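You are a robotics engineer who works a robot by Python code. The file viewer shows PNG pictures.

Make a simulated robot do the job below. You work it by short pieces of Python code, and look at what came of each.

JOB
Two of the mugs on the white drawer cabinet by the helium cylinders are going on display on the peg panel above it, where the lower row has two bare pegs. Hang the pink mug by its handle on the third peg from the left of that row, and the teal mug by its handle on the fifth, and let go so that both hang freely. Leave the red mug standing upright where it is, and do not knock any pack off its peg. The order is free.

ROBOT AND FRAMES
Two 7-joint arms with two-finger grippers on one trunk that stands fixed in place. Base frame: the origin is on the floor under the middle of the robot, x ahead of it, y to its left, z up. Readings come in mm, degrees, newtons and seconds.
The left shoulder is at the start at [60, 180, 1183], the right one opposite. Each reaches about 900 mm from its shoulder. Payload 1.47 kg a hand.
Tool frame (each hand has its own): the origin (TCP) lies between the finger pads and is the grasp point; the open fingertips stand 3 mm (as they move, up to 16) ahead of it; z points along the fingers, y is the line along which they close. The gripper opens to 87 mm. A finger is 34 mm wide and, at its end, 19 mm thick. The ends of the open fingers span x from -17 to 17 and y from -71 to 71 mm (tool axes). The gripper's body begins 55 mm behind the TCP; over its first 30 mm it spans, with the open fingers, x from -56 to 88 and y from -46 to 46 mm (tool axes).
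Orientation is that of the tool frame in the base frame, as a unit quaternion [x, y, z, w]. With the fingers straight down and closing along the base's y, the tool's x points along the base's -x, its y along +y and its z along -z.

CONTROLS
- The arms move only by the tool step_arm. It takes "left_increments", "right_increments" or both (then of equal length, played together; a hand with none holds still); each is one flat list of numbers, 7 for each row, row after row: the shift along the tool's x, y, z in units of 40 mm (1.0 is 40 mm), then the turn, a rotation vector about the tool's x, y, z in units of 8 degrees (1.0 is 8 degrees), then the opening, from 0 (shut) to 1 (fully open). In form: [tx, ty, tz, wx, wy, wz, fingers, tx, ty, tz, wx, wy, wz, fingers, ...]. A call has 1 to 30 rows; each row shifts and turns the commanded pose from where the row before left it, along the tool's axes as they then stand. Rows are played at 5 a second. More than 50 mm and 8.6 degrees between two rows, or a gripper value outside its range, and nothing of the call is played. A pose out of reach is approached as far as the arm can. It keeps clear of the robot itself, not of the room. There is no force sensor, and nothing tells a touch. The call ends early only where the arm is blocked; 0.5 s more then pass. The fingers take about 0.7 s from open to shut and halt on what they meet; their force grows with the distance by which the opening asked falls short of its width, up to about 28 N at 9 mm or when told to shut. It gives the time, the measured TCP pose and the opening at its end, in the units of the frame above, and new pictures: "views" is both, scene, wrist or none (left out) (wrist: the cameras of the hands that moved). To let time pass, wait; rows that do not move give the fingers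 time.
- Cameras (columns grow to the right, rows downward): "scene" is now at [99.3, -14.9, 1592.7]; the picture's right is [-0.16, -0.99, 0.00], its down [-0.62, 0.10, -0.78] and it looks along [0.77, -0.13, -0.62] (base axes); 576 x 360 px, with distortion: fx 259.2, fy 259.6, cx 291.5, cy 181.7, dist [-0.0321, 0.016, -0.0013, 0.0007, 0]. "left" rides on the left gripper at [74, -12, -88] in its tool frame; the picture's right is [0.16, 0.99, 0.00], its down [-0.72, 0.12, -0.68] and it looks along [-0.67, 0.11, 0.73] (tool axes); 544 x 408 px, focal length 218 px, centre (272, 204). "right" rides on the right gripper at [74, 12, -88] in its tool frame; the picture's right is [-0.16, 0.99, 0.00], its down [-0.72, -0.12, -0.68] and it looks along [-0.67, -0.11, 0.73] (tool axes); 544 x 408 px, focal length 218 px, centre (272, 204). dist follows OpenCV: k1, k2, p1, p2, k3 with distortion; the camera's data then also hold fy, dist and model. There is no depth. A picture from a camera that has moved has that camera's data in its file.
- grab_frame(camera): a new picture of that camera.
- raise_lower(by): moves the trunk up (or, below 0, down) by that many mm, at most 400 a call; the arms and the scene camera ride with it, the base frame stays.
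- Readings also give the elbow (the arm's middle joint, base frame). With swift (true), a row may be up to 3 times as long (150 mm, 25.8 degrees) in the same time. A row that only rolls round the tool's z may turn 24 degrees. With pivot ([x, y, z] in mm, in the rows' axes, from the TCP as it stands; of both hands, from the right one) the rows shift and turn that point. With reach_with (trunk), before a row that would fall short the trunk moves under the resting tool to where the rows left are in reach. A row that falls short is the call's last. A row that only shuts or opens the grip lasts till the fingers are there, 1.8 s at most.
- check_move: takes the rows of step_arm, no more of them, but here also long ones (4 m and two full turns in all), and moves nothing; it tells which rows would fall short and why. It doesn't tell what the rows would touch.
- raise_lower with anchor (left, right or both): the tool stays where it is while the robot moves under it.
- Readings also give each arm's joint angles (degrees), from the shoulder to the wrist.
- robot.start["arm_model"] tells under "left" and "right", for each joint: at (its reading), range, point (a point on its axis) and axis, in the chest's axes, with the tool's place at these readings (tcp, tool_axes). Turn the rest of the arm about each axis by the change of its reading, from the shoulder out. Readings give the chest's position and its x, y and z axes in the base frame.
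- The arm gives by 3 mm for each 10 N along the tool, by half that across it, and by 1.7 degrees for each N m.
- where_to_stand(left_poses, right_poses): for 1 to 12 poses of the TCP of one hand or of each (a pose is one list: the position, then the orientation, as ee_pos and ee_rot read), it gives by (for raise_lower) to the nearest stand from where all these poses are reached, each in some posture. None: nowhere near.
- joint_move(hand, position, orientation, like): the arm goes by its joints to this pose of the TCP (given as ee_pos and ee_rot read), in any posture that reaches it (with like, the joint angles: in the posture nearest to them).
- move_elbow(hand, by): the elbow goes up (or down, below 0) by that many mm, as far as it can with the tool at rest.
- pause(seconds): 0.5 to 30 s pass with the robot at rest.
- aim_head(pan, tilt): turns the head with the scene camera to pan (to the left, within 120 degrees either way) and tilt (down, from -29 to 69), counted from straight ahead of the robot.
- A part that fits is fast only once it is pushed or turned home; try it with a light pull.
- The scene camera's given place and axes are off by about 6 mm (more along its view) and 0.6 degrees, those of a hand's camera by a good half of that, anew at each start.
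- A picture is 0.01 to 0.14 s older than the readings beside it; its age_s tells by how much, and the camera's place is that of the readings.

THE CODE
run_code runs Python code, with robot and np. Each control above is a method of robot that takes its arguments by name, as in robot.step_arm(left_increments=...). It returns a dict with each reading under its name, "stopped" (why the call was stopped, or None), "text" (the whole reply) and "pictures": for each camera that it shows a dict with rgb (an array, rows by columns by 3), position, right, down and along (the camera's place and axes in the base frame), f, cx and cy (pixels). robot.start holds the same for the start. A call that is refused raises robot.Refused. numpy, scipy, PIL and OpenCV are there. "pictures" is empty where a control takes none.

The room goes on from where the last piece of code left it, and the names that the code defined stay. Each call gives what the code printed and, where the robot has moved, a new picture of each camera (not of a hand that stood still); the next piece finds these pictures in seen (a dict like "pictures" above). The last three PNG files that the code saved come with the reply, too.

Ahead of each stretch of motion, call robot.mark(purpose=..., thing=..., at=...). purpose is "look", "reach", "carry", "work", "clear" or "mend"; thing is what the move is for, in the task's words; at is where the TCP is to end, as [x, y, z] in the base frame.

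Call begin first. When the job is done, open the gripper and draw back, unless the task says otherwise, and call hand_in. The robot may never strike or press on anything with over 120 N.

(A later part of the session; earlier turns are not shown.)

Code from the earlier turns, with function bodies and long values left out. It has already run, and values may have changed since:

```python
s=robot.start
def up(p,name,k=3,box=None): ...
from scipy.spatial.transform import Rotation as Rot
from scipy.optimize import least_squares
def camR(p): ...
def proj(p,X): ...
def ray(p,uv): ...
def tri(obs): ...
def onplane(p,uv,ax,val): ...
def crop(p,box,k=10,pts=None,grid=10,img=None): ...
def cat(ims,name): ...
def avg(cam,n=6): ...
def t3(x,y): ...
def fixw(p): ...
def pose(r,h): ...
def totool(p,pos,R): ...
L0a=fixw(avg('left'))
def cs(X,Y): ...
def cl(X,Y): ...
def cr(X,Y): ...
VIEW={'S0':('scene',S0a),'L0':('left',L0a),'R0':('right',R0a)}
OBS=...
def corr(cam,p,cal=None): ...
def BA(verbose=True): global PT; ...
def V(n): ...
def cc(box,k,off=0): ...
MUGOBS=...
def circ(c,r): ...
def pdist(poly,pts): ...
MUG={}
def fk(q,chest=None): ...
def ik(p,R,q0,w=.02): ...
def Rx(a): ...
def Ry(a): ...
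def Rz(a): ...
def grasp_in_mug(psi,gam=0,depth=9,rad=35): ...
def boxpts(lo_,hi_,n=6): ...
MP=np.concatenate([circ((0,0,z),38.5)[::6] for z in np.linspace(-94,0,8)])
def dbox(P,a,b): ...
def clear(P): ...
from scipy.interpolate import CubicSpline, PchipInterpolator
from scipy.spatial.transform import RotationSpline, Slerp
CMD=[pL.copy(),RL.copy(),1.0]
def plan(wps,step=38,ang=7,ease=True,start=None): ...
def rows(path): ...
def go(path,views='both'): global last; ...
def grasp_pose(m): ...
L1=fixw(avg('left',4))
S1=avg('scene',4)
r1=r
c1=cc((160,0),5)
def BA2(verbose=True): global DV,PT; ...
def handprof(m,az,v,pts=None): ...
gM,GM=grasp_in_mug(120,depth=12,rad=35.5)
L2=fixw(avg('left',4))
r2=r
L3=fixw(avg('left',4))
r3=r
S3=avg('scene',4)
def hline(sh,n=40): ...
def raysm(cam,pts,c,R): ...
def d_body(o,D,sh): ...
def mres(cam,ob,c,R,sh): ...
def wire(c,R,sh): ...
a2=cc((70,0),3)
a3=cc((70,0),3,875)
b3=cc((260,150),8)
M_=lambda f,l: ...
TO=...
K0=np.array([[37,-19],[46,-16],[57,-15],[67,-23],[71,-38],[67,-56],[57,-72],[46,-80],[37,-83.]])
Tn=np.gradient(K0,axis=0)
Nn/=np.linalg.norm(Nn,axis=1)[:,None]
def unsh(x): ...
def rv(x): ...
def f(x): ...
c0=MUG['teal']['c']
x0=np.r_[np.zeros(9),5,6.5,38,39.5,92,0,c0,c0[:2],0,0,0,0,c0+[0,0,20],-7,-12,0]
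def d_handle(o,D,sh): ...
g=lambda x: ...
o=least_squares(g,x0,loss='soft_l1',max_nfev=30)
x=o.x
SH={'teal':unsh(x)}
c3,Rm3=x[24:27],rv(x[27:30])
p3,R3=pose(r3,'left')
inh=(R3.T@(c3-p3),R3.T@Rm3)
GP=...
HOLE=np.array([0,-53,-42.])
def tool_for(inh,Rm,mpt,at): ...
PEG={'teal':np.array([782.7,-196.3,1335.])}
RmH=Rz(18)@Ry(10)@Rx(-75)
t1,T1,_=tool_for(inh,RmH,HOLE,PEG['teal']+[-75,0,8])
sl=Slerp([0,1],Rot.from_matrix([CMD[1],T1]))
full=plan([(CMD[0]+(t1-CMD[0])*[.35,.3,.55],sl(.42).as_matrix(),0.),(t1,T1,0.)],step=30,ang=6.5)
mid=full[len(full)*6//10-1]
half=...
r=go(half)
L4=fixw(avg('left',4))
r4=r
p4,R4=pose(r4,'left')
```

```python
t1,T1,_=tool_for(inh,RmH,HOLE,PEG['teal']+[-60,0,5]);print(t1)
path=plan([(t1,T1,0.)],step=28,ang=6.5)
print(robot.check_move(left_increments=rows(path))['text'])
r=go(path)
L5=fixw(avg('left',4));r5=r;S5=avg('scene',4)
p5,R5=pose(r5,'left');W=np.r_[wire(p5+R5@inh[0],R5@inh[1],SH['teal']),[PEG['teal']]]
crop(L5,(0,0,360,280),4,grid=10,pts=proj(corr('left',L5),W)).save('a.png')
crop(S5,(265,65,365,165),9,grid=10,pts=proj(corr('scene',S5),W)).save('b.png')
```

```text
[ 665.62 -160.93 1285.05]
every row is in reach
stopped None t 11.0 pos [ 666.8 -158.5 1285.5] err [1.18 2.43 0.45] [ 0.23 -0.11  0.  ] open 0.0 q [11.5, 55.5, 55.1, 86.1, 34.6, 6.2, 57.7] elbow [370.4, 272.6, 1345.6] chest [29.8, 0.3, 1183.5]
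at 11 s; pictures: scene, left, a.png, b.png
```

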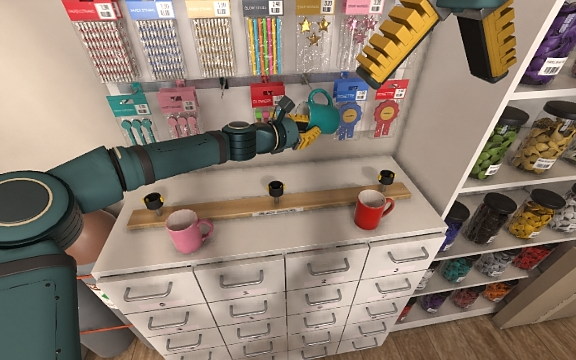

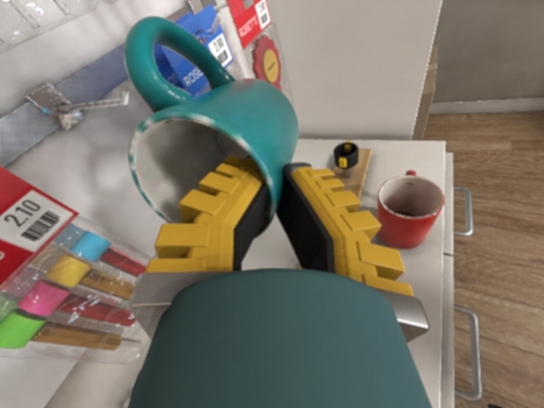

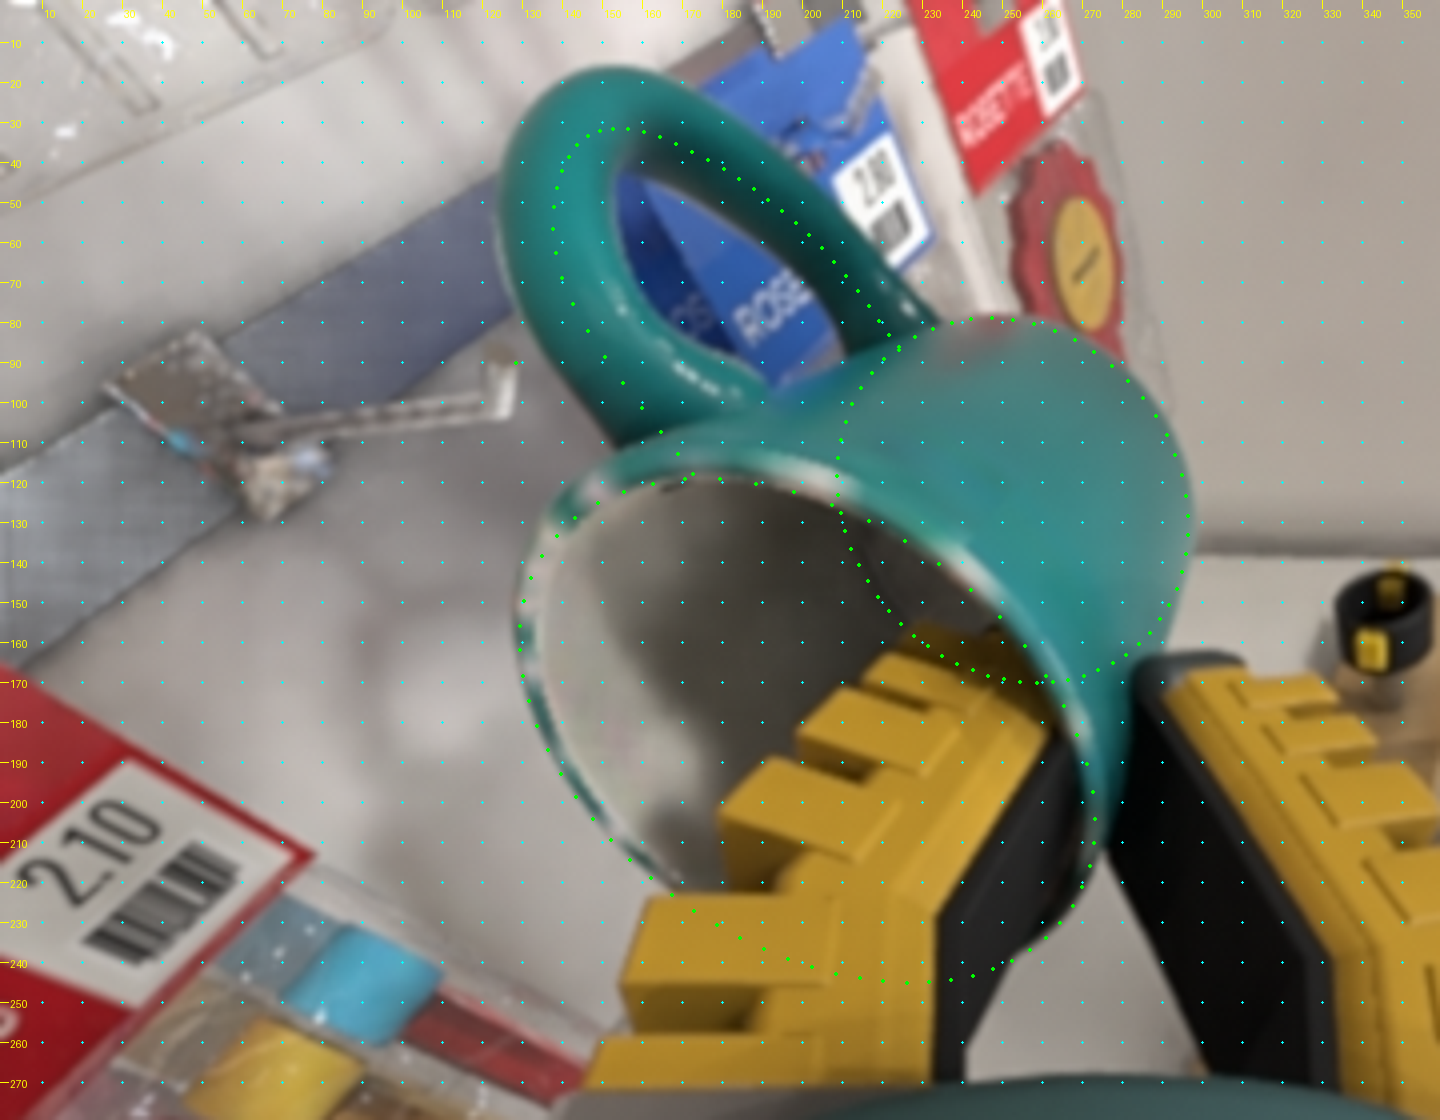

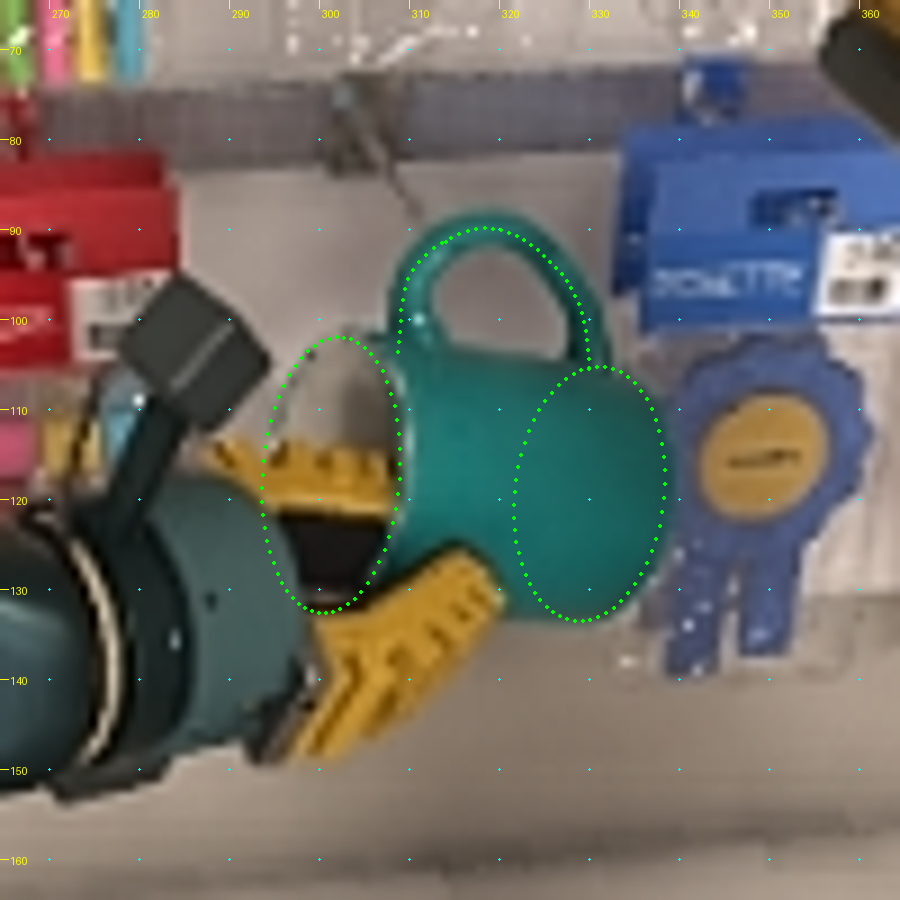

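```python
for r_,L_ in((s,L0a),(r1,L1),(r2,L2),(r3,L3),(r4,L4),(r5,L5)):
    p_,R_=pose(r_,'left');t_=totool(L_,p_,R_);print(t_['position'],t_['along']*100,t_['right']*100)
cat([crop(L5,(90,70,150,120),14),crop(S1,(295,68,325,100),20,grid=5)],'a.png')
crop(L5,(200,0,544,408),3,grid=10).save('b.png')
```

```text
[ 71.  -11.3 -88.5] [-67.2   10.64  73.28] [15.58 98.78 -0.05]
[ 74.16 -13.57 -88.18] [-67.2  10.6  73.3] [15.64 98.76  0.06]
[ 72.88 -14.72 -89.4 ] [-67.27  10.56  73.24] [15.51 98.79  0.  ]
[ 73.64 -13.97 -87.68] [-67.16  10.93  73.28] [15.85 98.73 -0.18]
[ 73.9  -15.79 -86.79] [-67.15  10.64  73.33] [15.6  98.78 -0.05]
[ 75.23 -13.5  -86.32] [-67.08  10.85  73.37] [15.96 98.71 -0.  ]
at 11 s; pictures: a.png, b.png
```

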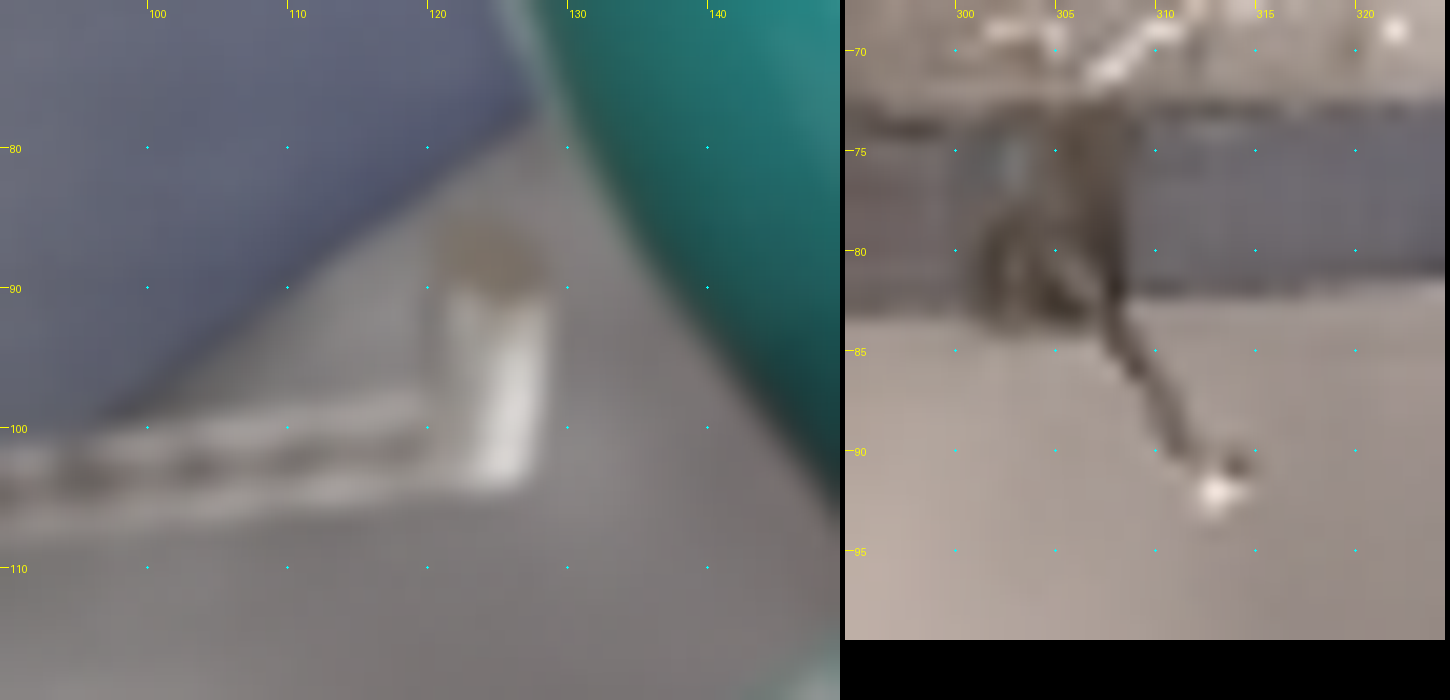

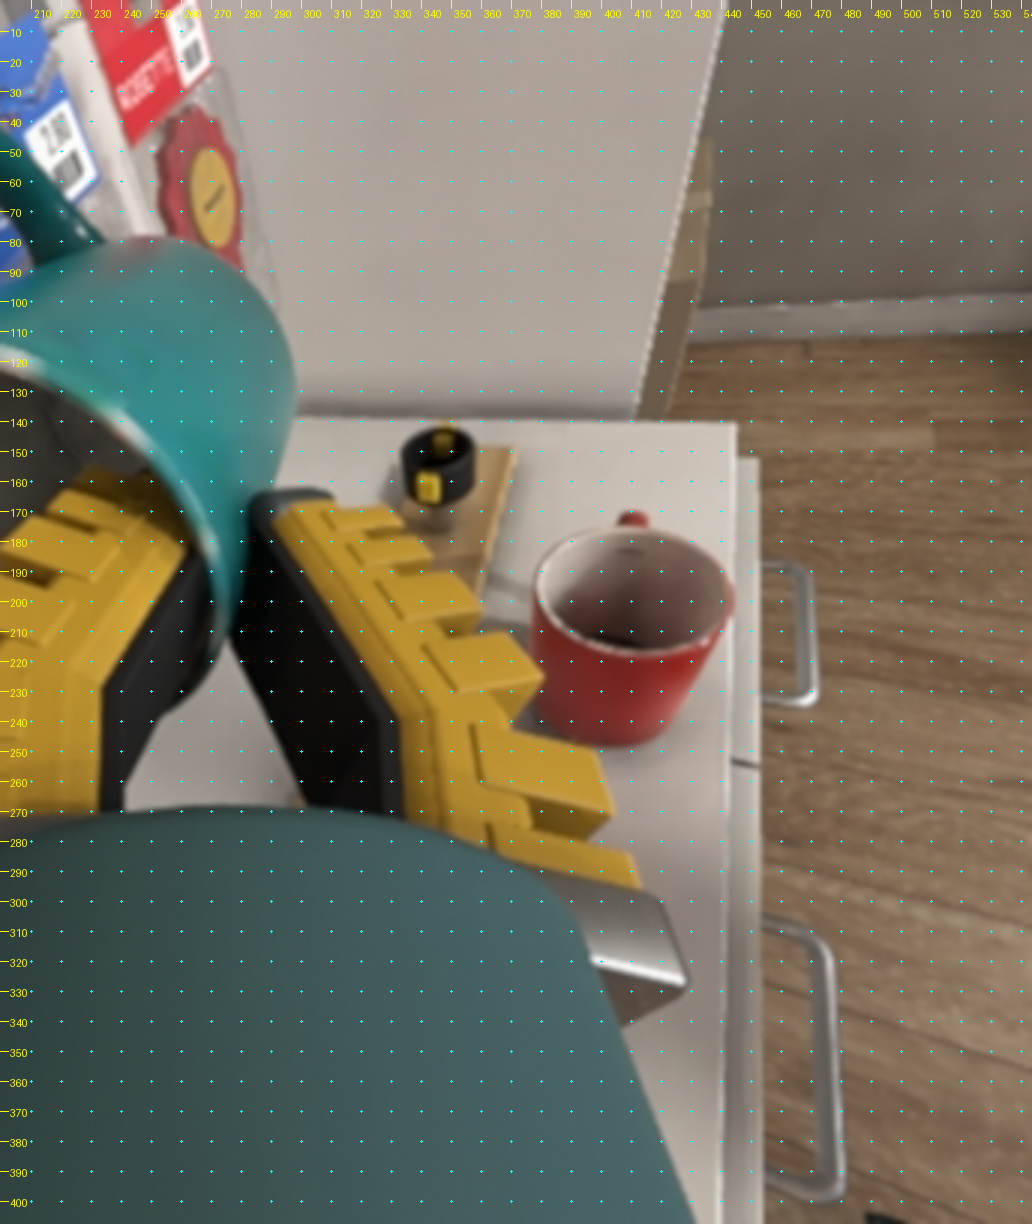

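```python
VIEW['L4']=('left',L4);VIEW['L5']=('left',L5);VIEW['S5']=('scene',S5)
b5=cc((200,0),3);a5=cc((0,0),4);s5=cc((265,65),9)
OBS['peg5tip']['L5']=(124.2,88.6);OBS['peg5tip']['S0']=(314,90.9)
OBS['peg5bend']={'L5':(123.6,100.8),'S0':(311.9,91.2)}
OBS['peg5root']={'L5':(53,108),'S0':(304.4,78.8)}
OBS['redros']['L5']=a5(1086,264);OBS['cabFR']['L5']=b5(738,423);OBS['gap3']['L5']=b5(759,766);OBS['gap3']['L4']=t3(1158,270)
OBS['blowlabelBR']={'L5':a5(315,856),'S0':(284.2,104.8)}
BA2(['peg5tip','peg5bend','peg5root','redros','cabFR','gap3','blueros','blowlabelBR'])
TO['L5']=dict(hs=M_(a5,[(618,445),(560,370),(512,295),(497,215),(512,135),(555,83),(615,65),(690,88),(780,160),(860,235),(935,322),(614,200),(622,265),(660,325),(720,355),(680,190),(760,240),(820,300),(843,350)]),
 rim=M_(a5,[(525,620),(548,540),(610,483),(700,462),(810,478),(920,528),(1010,605),(1065,695),(1090,790),(540,710),(600,820)]),bs=M_(a5,[(990,313),(1070,330),(1150,400),(1192,500),(1180,600),(810,373)]))
TO['S5']=dict(hc=M_(s5,[(412,320),(415,275),(440,240),(490,228),(545,255),(582,305),(590,345)]),bs=M_(s5,[(660,400),(674,470),(665,550),(610,615),(540,620),(500,355)]),rim=M_(s5,[(398,380),(407,440),(400,520),(275,430),(310,350)]))
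def fitpose(vs,c,R,sh,TO):
    o=least_squares(lambda x:np.concatenate([mres(V(v),TO[v],c+x[:3],rv(x[3:])@R,sh) for v in vs]),np.zeros(6),loss='soft_l1')
    print('fit',o.x,np.sqrt(np.mean(o.fun**2)));return c+o.x[:3],rv(o.x[3:])@R
cA,RA=fitpose(['L5'],p5+R5@inh[0],R5@inh[1],SH['teal'],TO)
cB,RB=fitpose(['L5','S5'],p5+R5@inh[0],R5@inh[1],SH['teal'],TO)
print(cA+RA@HOLE,cB+RB@HOLE)
```

```text
scene [ 4.34 -1.32  2.33  0.79  0.01  0.08] sd [2.28 2.6  2.53 0.2  0.18 0.2 ]
left [-2.13 -0.08  2.65 -0.44  0.16 -0.12] sd [1.43 1.19 1.67 0.17 0.14 0.19]
right [-0.34  1.06  0.5   0.45 -0.1   0.13] sd [1.94 1.97 2.49 0.2  0.19 0.21]
pink [ 592.54  187.98 1096.07   38.1  1006.17   38.8 ] [2.32 1.57 2.87 0.48 6.15 3.04]
teal [ 591.75 -129.8  1094.97   37.95 1004.38   37.51] [1.47 1.14 1.39 0.35 2.87 0.83]
gap3 [ 514.5 -315.2  975. ] [1.8 1.9 2.4] {'S0': [-0.1, -0.2], 'L0': [-0.1, 0.3], 'R0': [-0.2, -0.5], 'L4': [0.0, -0.1], 'L5': [-0.0, 0.1]}
cabFR [ 529.9 -567.   998.5] [2.1 3.2 3.2] {'S0': [-0.2, 0.2], 'R0': [-0.2, 0.1], 'L5': [0.0, -0.0]}
peg5tip [ 779.1 -192.3 1336.7] [3.8 1.9 1.6] {'S0': [-0.5, 0.2], 'L0': [-0.3, 0.4], 'L5': [0.1, 0.0]}
blueros [ 816.3 -319.3 1238.5] [5.1 3.6 3.2] {'S0': [-0.1, 0.2], 'L0': [-0.1, 0.2]}
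redros [ 812.8 -443.4 1241.5] [3.  3.4 2.3] {'S0': [0.1, -0.5], 'L0': [0.1, -0.2], 'L5': [0.0, 0.0]}
peg5bend [ 790.2 -192.  1329.3] [5.9 3.  1.9] {'S0': [0.4, 1.1], 'L5': [-0.2, -0.0]}
peg5root [ 900.2 -189.9 1332.1] [7.9 2.5 1.9] {'S0': [-0.7, -0.3], 'L5': [0.1, -0.1]}
blowlabelBR [ 840.7 -119.8 1277.2] [27.1  2.6 11.4] {'S0': [0.0, -0.0], 'L5': [0.0, 0.0]}
fit [ 1.13 -1.43  0.11  0.41  0.91  0.1 ] 1.1977276931902454
fit [ 0.79 -1.13  0.21  0.45  0.92  0.18] 1.0526639086795047
[ 725.61 -195.75 1339.8 ] [ 725.35 -195.45 1339.86]
at 11 s; pictures: none, as the robot has not moved
```

```python
h0=cB+RB@HOLE;base=CMD[0].copy();Rc=CMD[1].copy()
to=lambda h:base+np.array(h)-h0
path=[(to(h),Rc,0.) for h in[(733,-194.8,1339.2),(748,-193.3,1337.8),(763,-192.5,1336.5),(776,-192.2,1335),(788,-192,1333),(800,-191.8,1330.5),(811,-191.6,1328),(818,-191.5,1326)]]
print(robot.check_move(left_increments=rows(path))['text'])
r=go(path)
L6=fixw(avg('left',4));r6=r;S6=avg('scene',4)
crop(L6,(60,0,360,280),4,grid=10).save('a.png')
crop(S6,(255,60,355,160),9,grid=10).save('b.png')
```

```text
every row is in reach
stopped None t 13.0 pos [ 758.3 -157.2 1271.5] err [ 0.03 -0.22  0.31] [ 0.23 -0.11  0.  ] open 0.0 q [0.7, 63.1, 41.9, 59.0, 29.4, 22.9, 65.8] elbow [399.5, 208.6, 1319.6] chest [30.3, -1.0, 1181.5]
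at 13 s; pictures: scene, left, a.png, b.png
```

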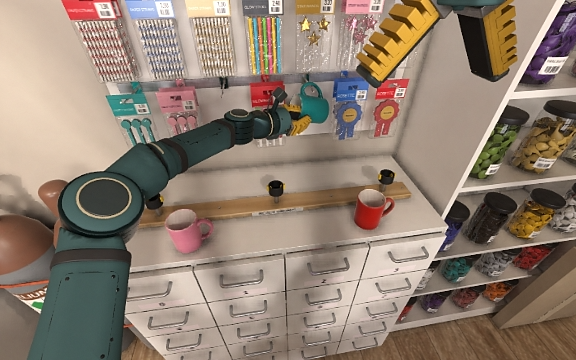

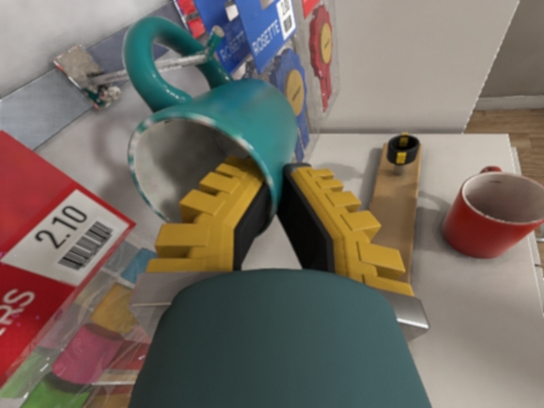

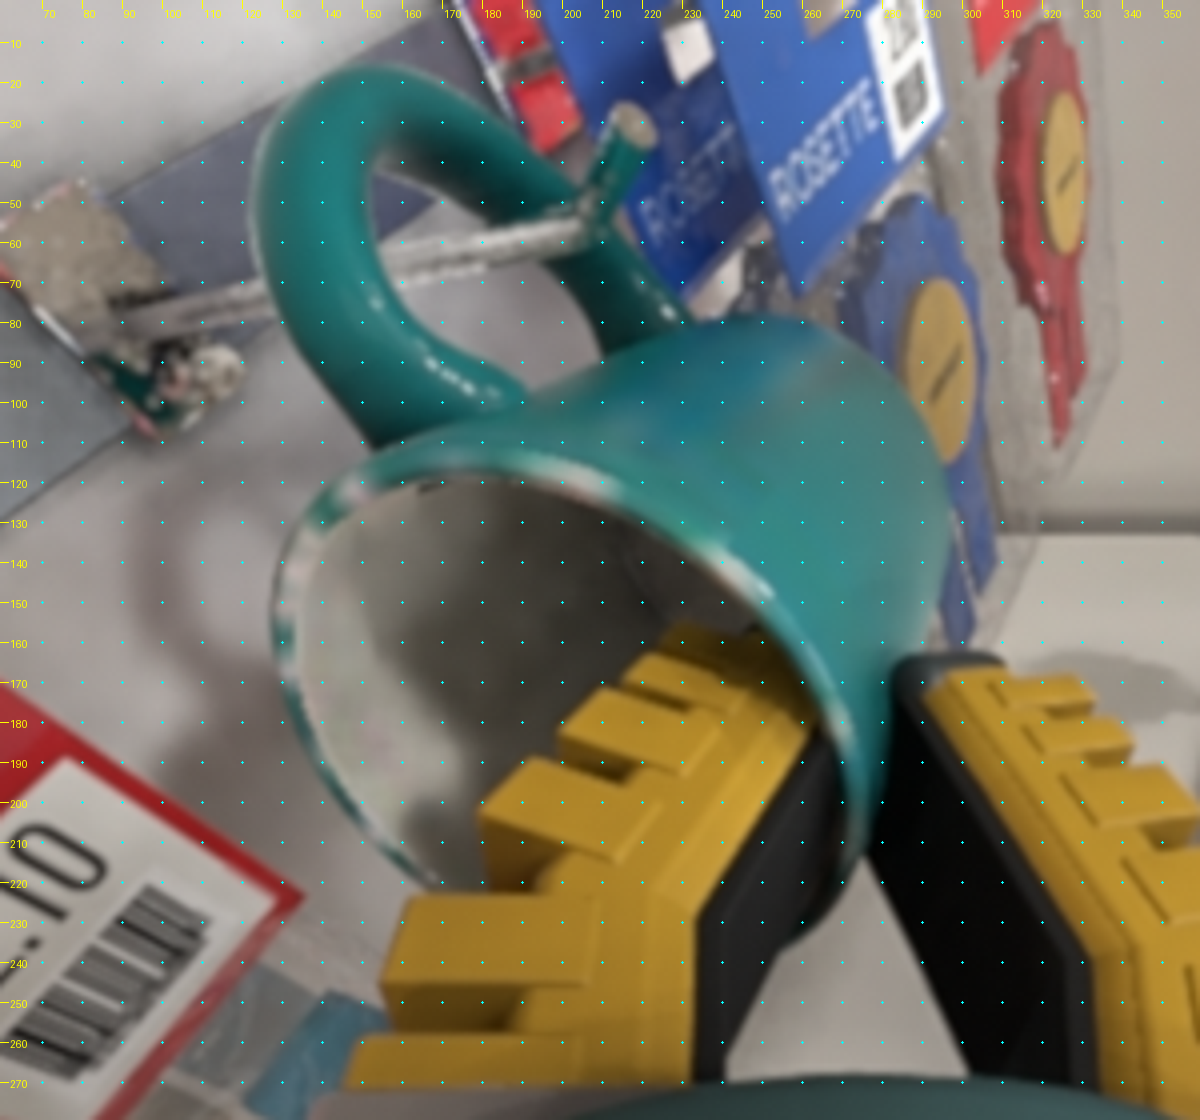

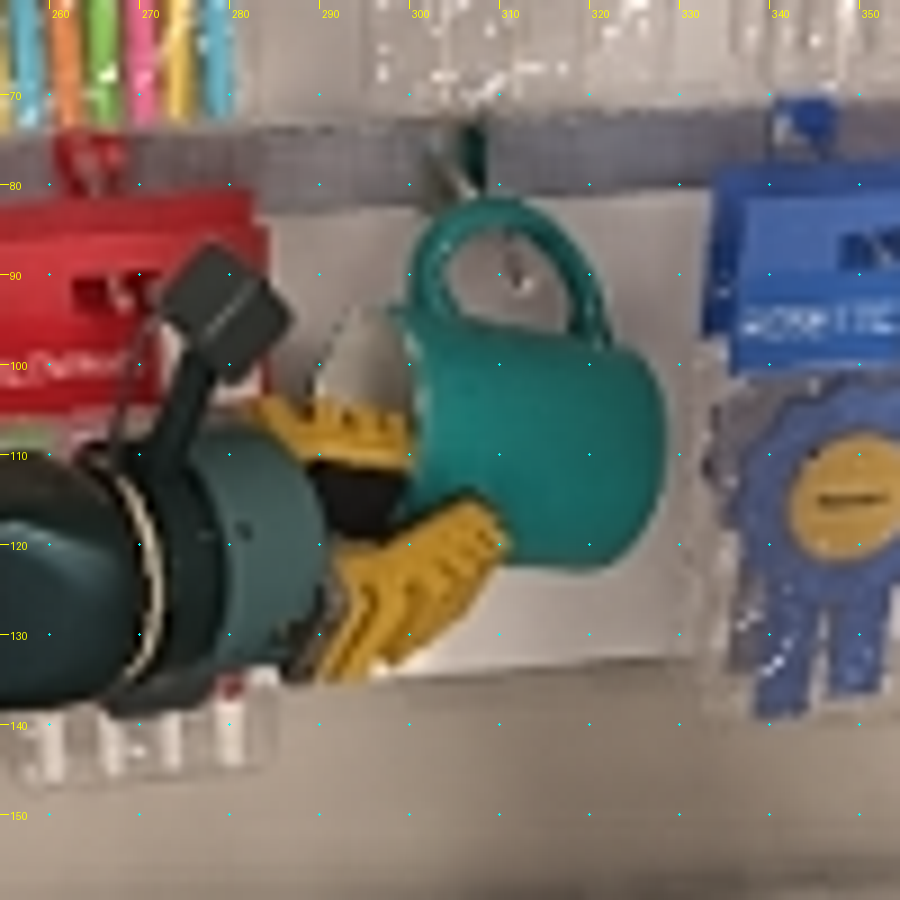

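```python
VIEW['L6']=('left',L6);a6=cc((60,0),4)
OBS['peg5tip']['L6']=a6(631,126);OBS['peg5bend']['L6']=a6(592,226);del OBS['peg5bend']['S0'];OBS['peg5root']['L6']=a6(112,325)
OBS['redros']['L6']=a6(1067,178);OBS['blueros']['L6']=a6(943,373);OBS['blowlabelBR']['L6']=a6(305,897)
BA2(['peg5tip','peg5bend','peg5root','redros','blueros','blowlabelBR'])
p6,R6=pose(r6,'left')
TO['L6']={k:[np.array(u)+[0,0] for u in v] for k,v in TO['L5'].items()}
c6,Rm6=fitpose(['L6'],p6+R6@inh[0],R6@inh[1],SH['teal'],TO)
def gap(c,Rm,A,B,sh,rp=2.6):
    o=Rm.T@(A-c);d=Rm.T@(B-A);t=-o[0]/d[0];X=o+t*d
    sc=np.array([sh['b']/sh['w'],1,1]);D=d*sc/np.linalg.norm(d*sc);H=hline(sh,60)-o*sc
    return (-X[1]).round(1),X[2].round(1),(A+t*(B-A)).round(1),(pdist(H-np.outer(H@D,D),[np.zeros(3)])[0]-sh['b']-rp).round(1)
for dz in(0,-4,-6,-8):print(dz,gap(c6+[0,0,dz],Rm6,PT['peg5bend'],PT['peg5root'],SH['teal']))
print('COM',c6+Rm6@[0,-3,-52],'axis',Rm6[:,2])
```

```text
scene [ 3.74 -1.76  1.58  0.79 -0.02  0.04] sd [2.24 2.52 2.41 0.19 0.18 0.2 ]
left [-1.45  0.89  2.32 -0.5   0.21 -0.11] sd [1.38 1.07 1.59 0.16 0.14 0.18]
right [-0.03  1.41 -0.23  0.43 -0.09  0.09] sd [1.92 1.96 2.38 0.2  0.19 0.2 ]
pink [ 592.48  188.34 1097.02   38.09 1007.16   38.83] [2.3  1.54 2.84 0.48 6.11 3.03]
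teal [ 591.43 -129.34 1095.85   37.94 1005.35   37.57] [1.45 1.11 1.31 0.35 2.81 0.82]
peg5tip [ 784.3 -194.7 1335. ] [2.  1.2 1.4] {'S0': [-0.1, 0.3], 'L0': [-0.1, 0.6], 'L5': [-0.2, -0.3], 'L6': [0.2, 0.2]}
blueros [ 813.8 -317.7 1241.5] [2.1 2.2 1.8] {'S0': [-0.2, -0.1], 'L0': [-0.5, 0.4], 'L6': [0.1, 0.3]}
redros [ 814.4 -445.6 1239.9] [2.3 2.7 2. ] {'S0': [0.3, -0.1], 'L0': [0.3, -0.6], 'L5': [-0.1, 0.1], 'L6': [-0.1, -0.3]}
peg5bend [ 795.4 -194.3 1327.2] [2.1 1.3 1.4] {'L5': [0.1, 0.1], 'L6': [-0.0, -0.1]}
peg5root [ 908.3 -191.7 1329.9] [4.2 1.8 1.5] {'S0': [-0.7, -0.2], 'L5': [0.4, 0.2], 'L6': [-0.2, -0.2]}
blowlabelBR [ 821.3 -117.6 1284.2] [2.8 1.  1.7] {'S0': [0.1, 0.6], 'L5': [-0.1, -0.0], 'L6': [-0.0, -0.0]}
fit [ 0.7   0.13 -1.69  0.4   0.89  0.04] 1.1977276031664406
0 (np.float64(56.9), np.float64(-42.1), array([ 817.6, -193.8, 1327.7]), np.float64(5.4))
-4 (np.float64(60.9), np.float64(-41.2), array([ 818.4, -193.8, 1327.7]), np.float64(2.2))
-6 (np.float64(62.9), np.float64(-40.7), array([ 818.8, -193.8, 1327.7]), np.float64(0.5))
-8 (np.float64(64.9), np.float64(-40.3), array([ 819.2, -193.7, 1327.7]), np.float64(-1.2))
COM [ 806.52 -191.98 1274.04] axis [-0.25  0.93  0.27]
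at 13 s; pictures: none, as the robot has not moved
```

```python
b=CMD[0].copy();Rc=CMD[1].copy();e=b+[2,0,-7]
robot.mark(purpose='carry',thing='teal mug',at=[float(v) for v in e])
path=[(b+[1.3,0,-4.5],Rc,0.),(e,Rc,0.),(e,Rc,.15),(e,Rc,.3),(e,Rc,.38)]
r=go(path)
L7=fixw(avg('left',2));r7=r;S7=avg('scene',2)
crop(L7,(60,0,400,280),3,grid=10).save('a.png')
crop(S7,(255,60,355,160),9,grid=10).save('b.png')
```

```text
stopped None t 15.1 pos [ 761.  -157.3 1265.4] err [ 0.73 -0.32  1.21] [ 0.25 -0.04  0.06] open 34.7 q [0.9, 63.8, 42.0, 58.6, 29.4, 22.9, 65.2] elbow [399.9, 208.9, 1316.2] chest [29.9, -0.9, 1181.5]
at 16 s; pictures: scene, left, a.png, b.png
```

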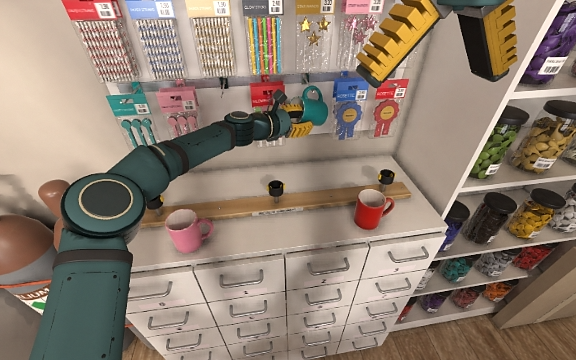

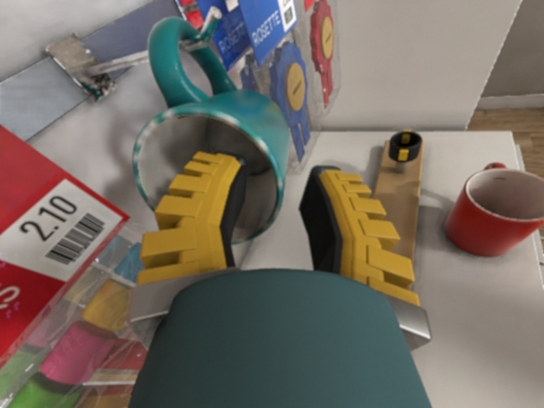

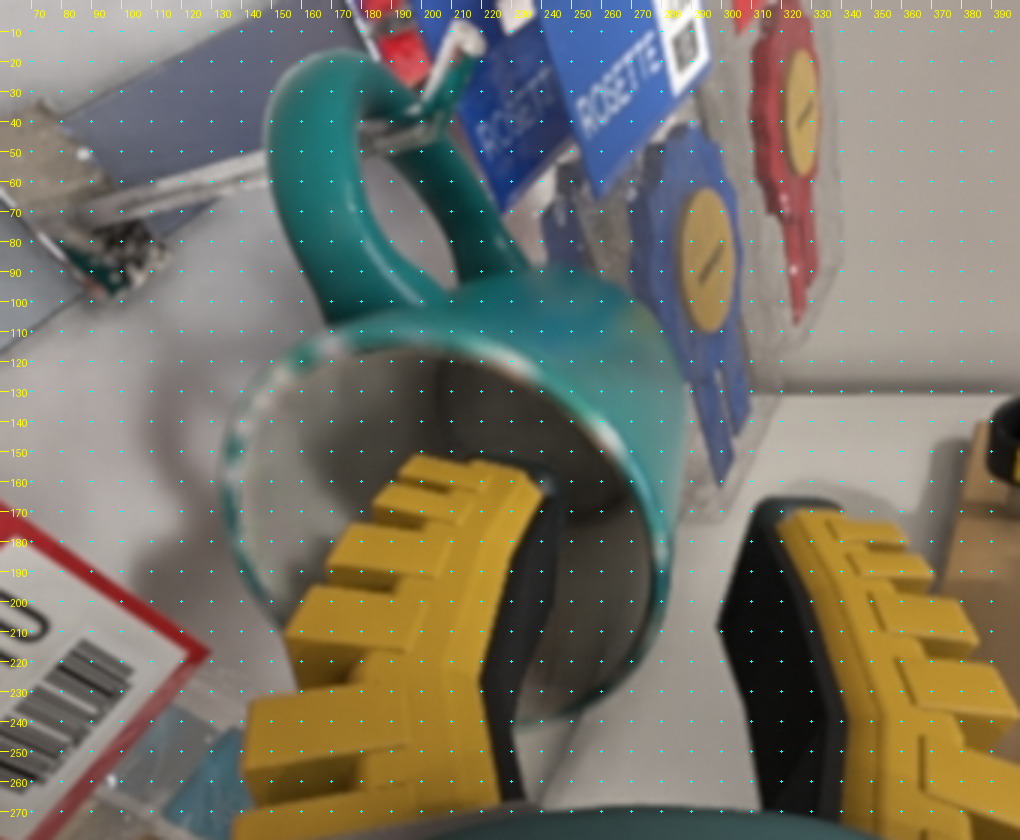

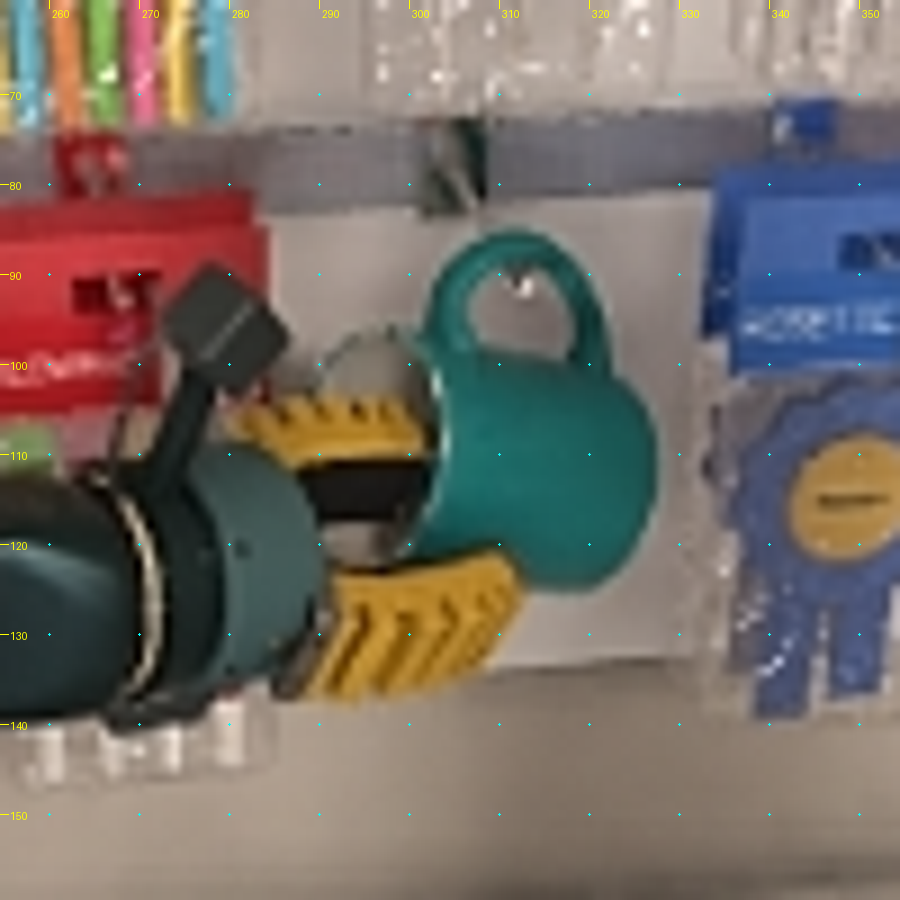

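```python
VIEW['L7']=('left',L7);VIEW['S7']=('scene',S7);a7=cc((60,0),3);s7=cc((255,60),9)
TO['L7']=dict(hs=M_(a7,[(325,315),(292,240),(268,160),(272,100),(305,60),(345,48),(385,68),(480,195),(528,262),(358,150),(368,200),(400,255),(410,175),(445,225),(458,275)]),
 rim=M_(a7,[(233,470),(243,420),(290,372),(350,342),(420,336),(510,365),(600,435),(650,510),(660,580),(635,660),(580,708),(250,560)]),bs=M_(a7,[(570,265),(625,285),(668,335),(688,400),(680,510)]))
TO['S7']=dict(hc=M_(s7,[(447,330),(455,280),(485,250),(520,245),(565,270),(588,320),(590,355)]),bs=M_(s7,[(640,400),(657,470),(640,550),(580,590)]),rim=M_(s7,[(435,380),(438,450),(420,520),(345,345),(385,328)]))
c7,Rm7=fitpose(['L7','S7'],c6+[0,0,-7],Rz(12)@Rm6,SH['teal'],TO)
print(gap(c7,Rm7,PT['peg5bend'],PT['peg5root'],SH['teal']),'COM',c7+Rm7@[0,-3,-52],'axis',Rm7[:,2],'tool -z',-CMD[1][:,2])
p7,R7=pose(r7,'left')
for q in[(17,-17,14),(-17,-17,14),(17,-36,10),(-17,-36,10),(17,-44,-10),(-17,-44,-10),(17,17,14),(-17,17,14)]:
    X=Rm7.T@(p7+R7@q-c7);print(q,np.hypot(*X[:2]).round(1),X[2].round(1))
```

```text
fit [ 1.19 -2.94 -1.15  6.39 -8.31 -7.86] 1.092936287215729
(np.float64(64.1), np.float64(-33.9), array([ 813.9, -193.9, 1327.6]), np.float64(-0.6)) COM [ 813.05 -192.56 1263.9 ] axis [-0.36  0.88  0.31] tool -z [-0.44  0.89  0.14]
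(17, -17, 14) 28.8 -11.2
(-17, -17, 14) 20.7 -15.1
(17, -36, 10) 22.1 -4.7
(-17, -36, 10) 11.7 -8.6
(17, -44, -10) 20.6 16.1
(-17, -44, -10) 15.3 12.2
(17, 17, 14) 56.3 -15.7
(-17, 17, 14) 52.3 -19.7
at 16 s; pictures: none, as the robot has not moved
```

```python
best=[]
for az in range(-110,-66,2):
    A,B,C=[handprof('pink',az,v) for v in('S0','L0','R0')];k=np.array(SH['teal']['k'])
    best.append((round(np.mean(np.r_[pdist(A,B),pdist(A,C)]),1),round(np.mean(pdist(k,np.r_[A,B,C])),1),az))
print(sorted(best)[:4],sorted(best,key=lambda b:b[1])[:4])
MUG['pink']['az']=-88
gM,GM=grasp_in_mug(120,depth=13,rad=36.5)
gp,gR=grasp_pose('pink');print(gp)
e=CMD[0].copy();Rc=CMD[1].copy();sl=Slerp([0,1],Rot.from_matrix([Rc,gR]));d=np.array([-.42,.885,.2])
wp=[(e+35*d,Rc,.38),(e+[-62,100,16],sl(.08).as_matrix(),.4),(np.array([605,105,1250.]),sl(.58).as_matrix(),.42),(gp+[0,0,80],gR,.42)]
path=plan(wp,step=38,ang=7.5);print(len(path))
FP=boxpts((-17,-45,-50),(17,45,15),5)
def room(P):
    o={'pegs':min(dbox(P,(782,y-3,1324),(905,y+3,1339)) for y in(-318,-70,54,178,302)),'packs':min(dbox(P,(812,a,1150),(905,b,1360)) for a,b in((-118,-20),(128,350),(-500,-264))),'upper':dbox(P,(812,-500,1376),(905,400,1700)),'pink':dbox(P,(552,115,1000),(633,230,1098)),'board':dbox(P,(670,-500,1000),(735,400,1095))}
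    return {k:round(v) for k,v in o.items()}
for p_,R_,o_ in [tuple(CMD)]+path:print(p_,room(p_+np.r_[GP,FP]@R_.T))
print(robot.check_move(left_increments=rows(path))['text'])
```

```text
[(np.float64(2.6), np.float64(2.8), -88), (np.float64(2.7), np.float64(3.5), -86), (np.float64(2.9), np.float64(2.7), -90), (np.float64(2.9), np.float64(4.8), -84)] [(np.float64(2.9), np.float64(2.7), -90), (np.float64(2.6), np.float64(2.8), -88), (np.float64(2.7), np.float64(3.5), -86), (np.float64(3.3), np.float64(3.7), -92)]
[ 560.26  205.48 1084.02]
16
[ 760.27 -156.98 1264.19] {'pegs': 29, 'packs': 17, 'upper': 77, 'pink': 174, 'board': 115}
[ 755.2  -145.33 1267.08] {'pegs': 24, 'packs': 15, 'upper': 77, 'pink': 172, 'board': 118}
[ 742.67 -120.93 1272.07] {'pegs': 24, 'packs': 20, 'upper': 78, 'pink': 170, 'board': 123}
[ 721.97  -90.46 1277.27] {'pegs': 32, 'packs': 40, 'upper': 84, 'pink': 172, 'board': 131}
[ 700.41  -60.3  1280.15] {'pegs': 45, 'packs': 62, 'upper': 97, 'pink': 162, 'board': 139}
[ 680.68  -28.78 1279.08] {'pegs': 69, 'packs': 81, 'upper': 114, 'pink': 158, 'board': 145}
[ 661.9     2.17 1275.58] {'pegs': 87, 'packs': 103, 'upper': 133, 'pink': 152, 'board': 145}
[ 646.02   29.18 1270.82] {'pegs': 101, 'packs': 126, 'upper': 148, 'pink': 153, 'board': 146}
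[ 632.06   53.75 1265.25] {'pegs': 116, 'packs': 145, 'upper': 160, 'pink': 141, 'board': 148}
[ 619.31   77.12 1258.9 ] {'pegs': 131, 'packs': 152, 'upper': 169, 'pink': 127, 'board': 148}
[ 607.37  100.22 1251.63] {'pegs': 141, 'packs': 158, 'upper': 179, 'pink': 118, 'board': 147}
[ 596.05  123.35 1241.9 ] {'pegs': 147, 'packs': 166, 'upper': 189, 'pink': 111, 'board': 141}
[ 585.55  145.39 1227.61] {'pegs': 156, 'packs': 177, 'upper': 201, 'pink': 100, 'board': 129}
[ 576.07  166.19 1209.63] {'pegs': 167, 'packs': 187, 'upper': 207, 'pink': 87, 'board': 113}
[ 567.78  185.67 1188.88] {'pegs': 180, 'packs': 195, 'upper': 210, 'pink': 72, 'board': 97}
[ 562.45  199.37 1172.09] {'pegs': 183, 'packs': 199, 'upper': 212, 'pink': 58, 'board': 87}
[ 560.26  205.48 1164.02] {'pegs': 184, 'packs': 201, 'upper': 212, 'pink': 51, 'board': 82}
every row is in reach
at 16 s; pictures: scene
```

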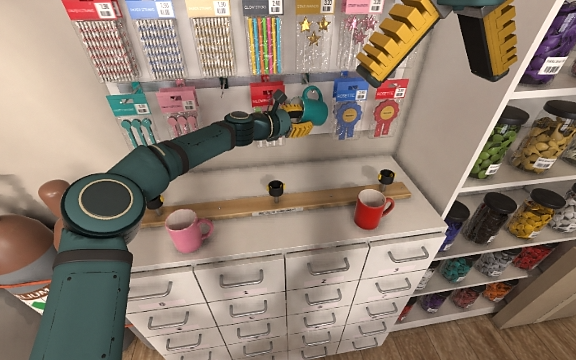

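```python
e2=e+np.array([-32,58,12.])
robot.mark(purpose='clear',thing='teal mug',at=[float(v) for v in e2])
r=go([(e+10*d,Rc,.38),(e+29*d,Rc,.38),(e+[-23,45,10],Rc,.38),(e2,Rc,.38)])
S8=avg('scene',2);L8=fixw(avg('left',2));r8=r
crop(S8,(255,60,355,160),8,grid=0).save('b.png')
```

```text
stopped None t 17.2 pos [ 728.8  -98.  1277.6] err [0.53 0.98 1.41] [ 0.25 -0.04  0.06] open 34.7 q [11.8, 56.4, 48.1, 73.6, 31.9, 20.3, 60.9] elbow [377.0, 276.5, 1339.8] chest [30.0, -1.0, 1181.5]
at 17 s; pictures: scene, left, b.png
```

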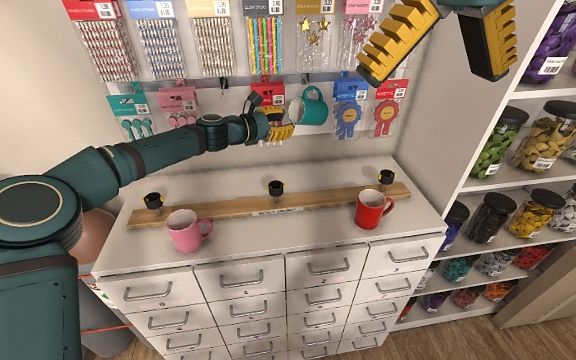

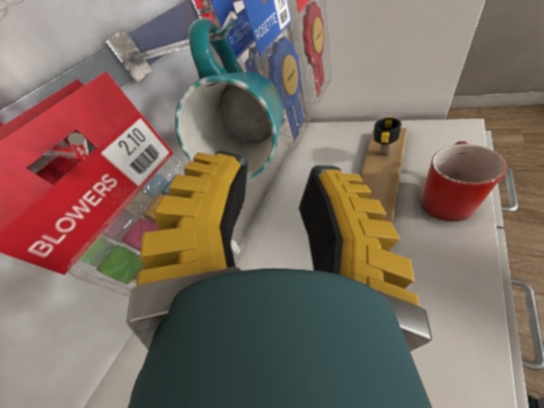

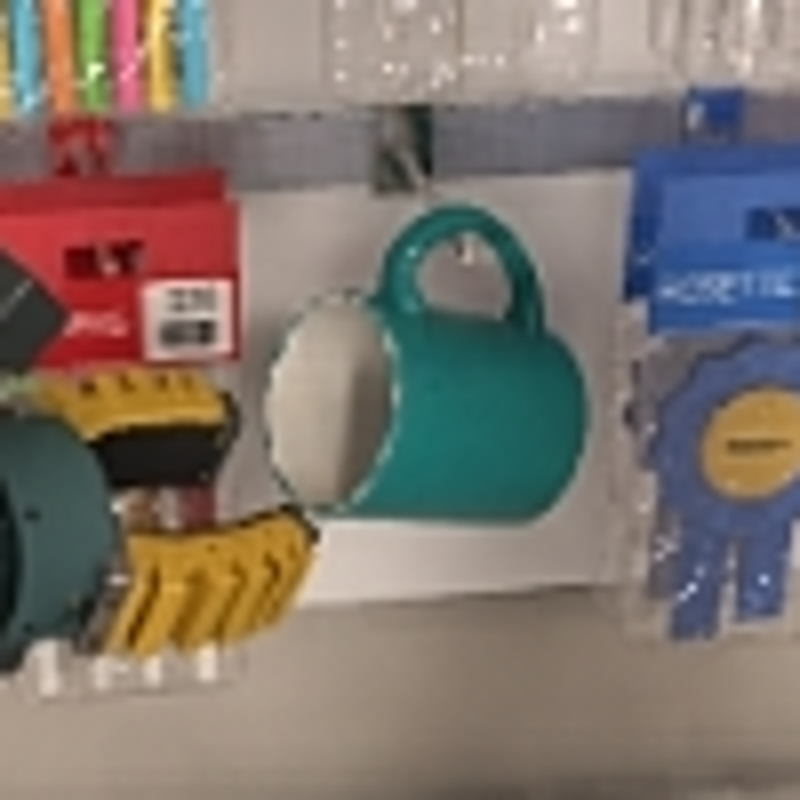

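```python
robot.mark(purpose='reach',thing='pink mug',at=[float(v) for v in gp])
path=plan([(np.array([615,85,1255.]),sl(.55).as_matrix(),.42),(gp+[0,0,70],gR,.42)],step=40,ang=7.8)
print(len(path),[min(room(p_+np.r_[GP,FP]@R_.T).values()) for p_,R_,o_ in path])
ck=robot.check_move(left_increments=rows(path))['text'];print(ck)
assert 'every row' in ck
r=go(path)
L9=fixw(avg('left',4));r9=r;VIEW['L9']=('left',L9)
crop(L9,(120,0,360,220),5,grid=10,pts=proj(V('L9'),wire(MUG['pink']['c'],Rz(2),SH['teal']))).save('a.png')
```

```text
13 [33, 43, 67, 86, 100, 117, 123, 115, 102, 85, 67, 49, 41]
every row is in reach
stopped None t 20.3 pos [ 560.9  205.4 1154. ] err [ 0.64 -0.08 -0.02] [-0.12  0.2   0.1 ] open 37.7 q [1.3, 26.7, 6.5, 95.3, -25.8, 62.6, 79.7] elbow [258.0, 285.2, 1472.3] chest [29.7, 0.7, 1182.9]
at 20 s; pictures: scene, left, a.png
```

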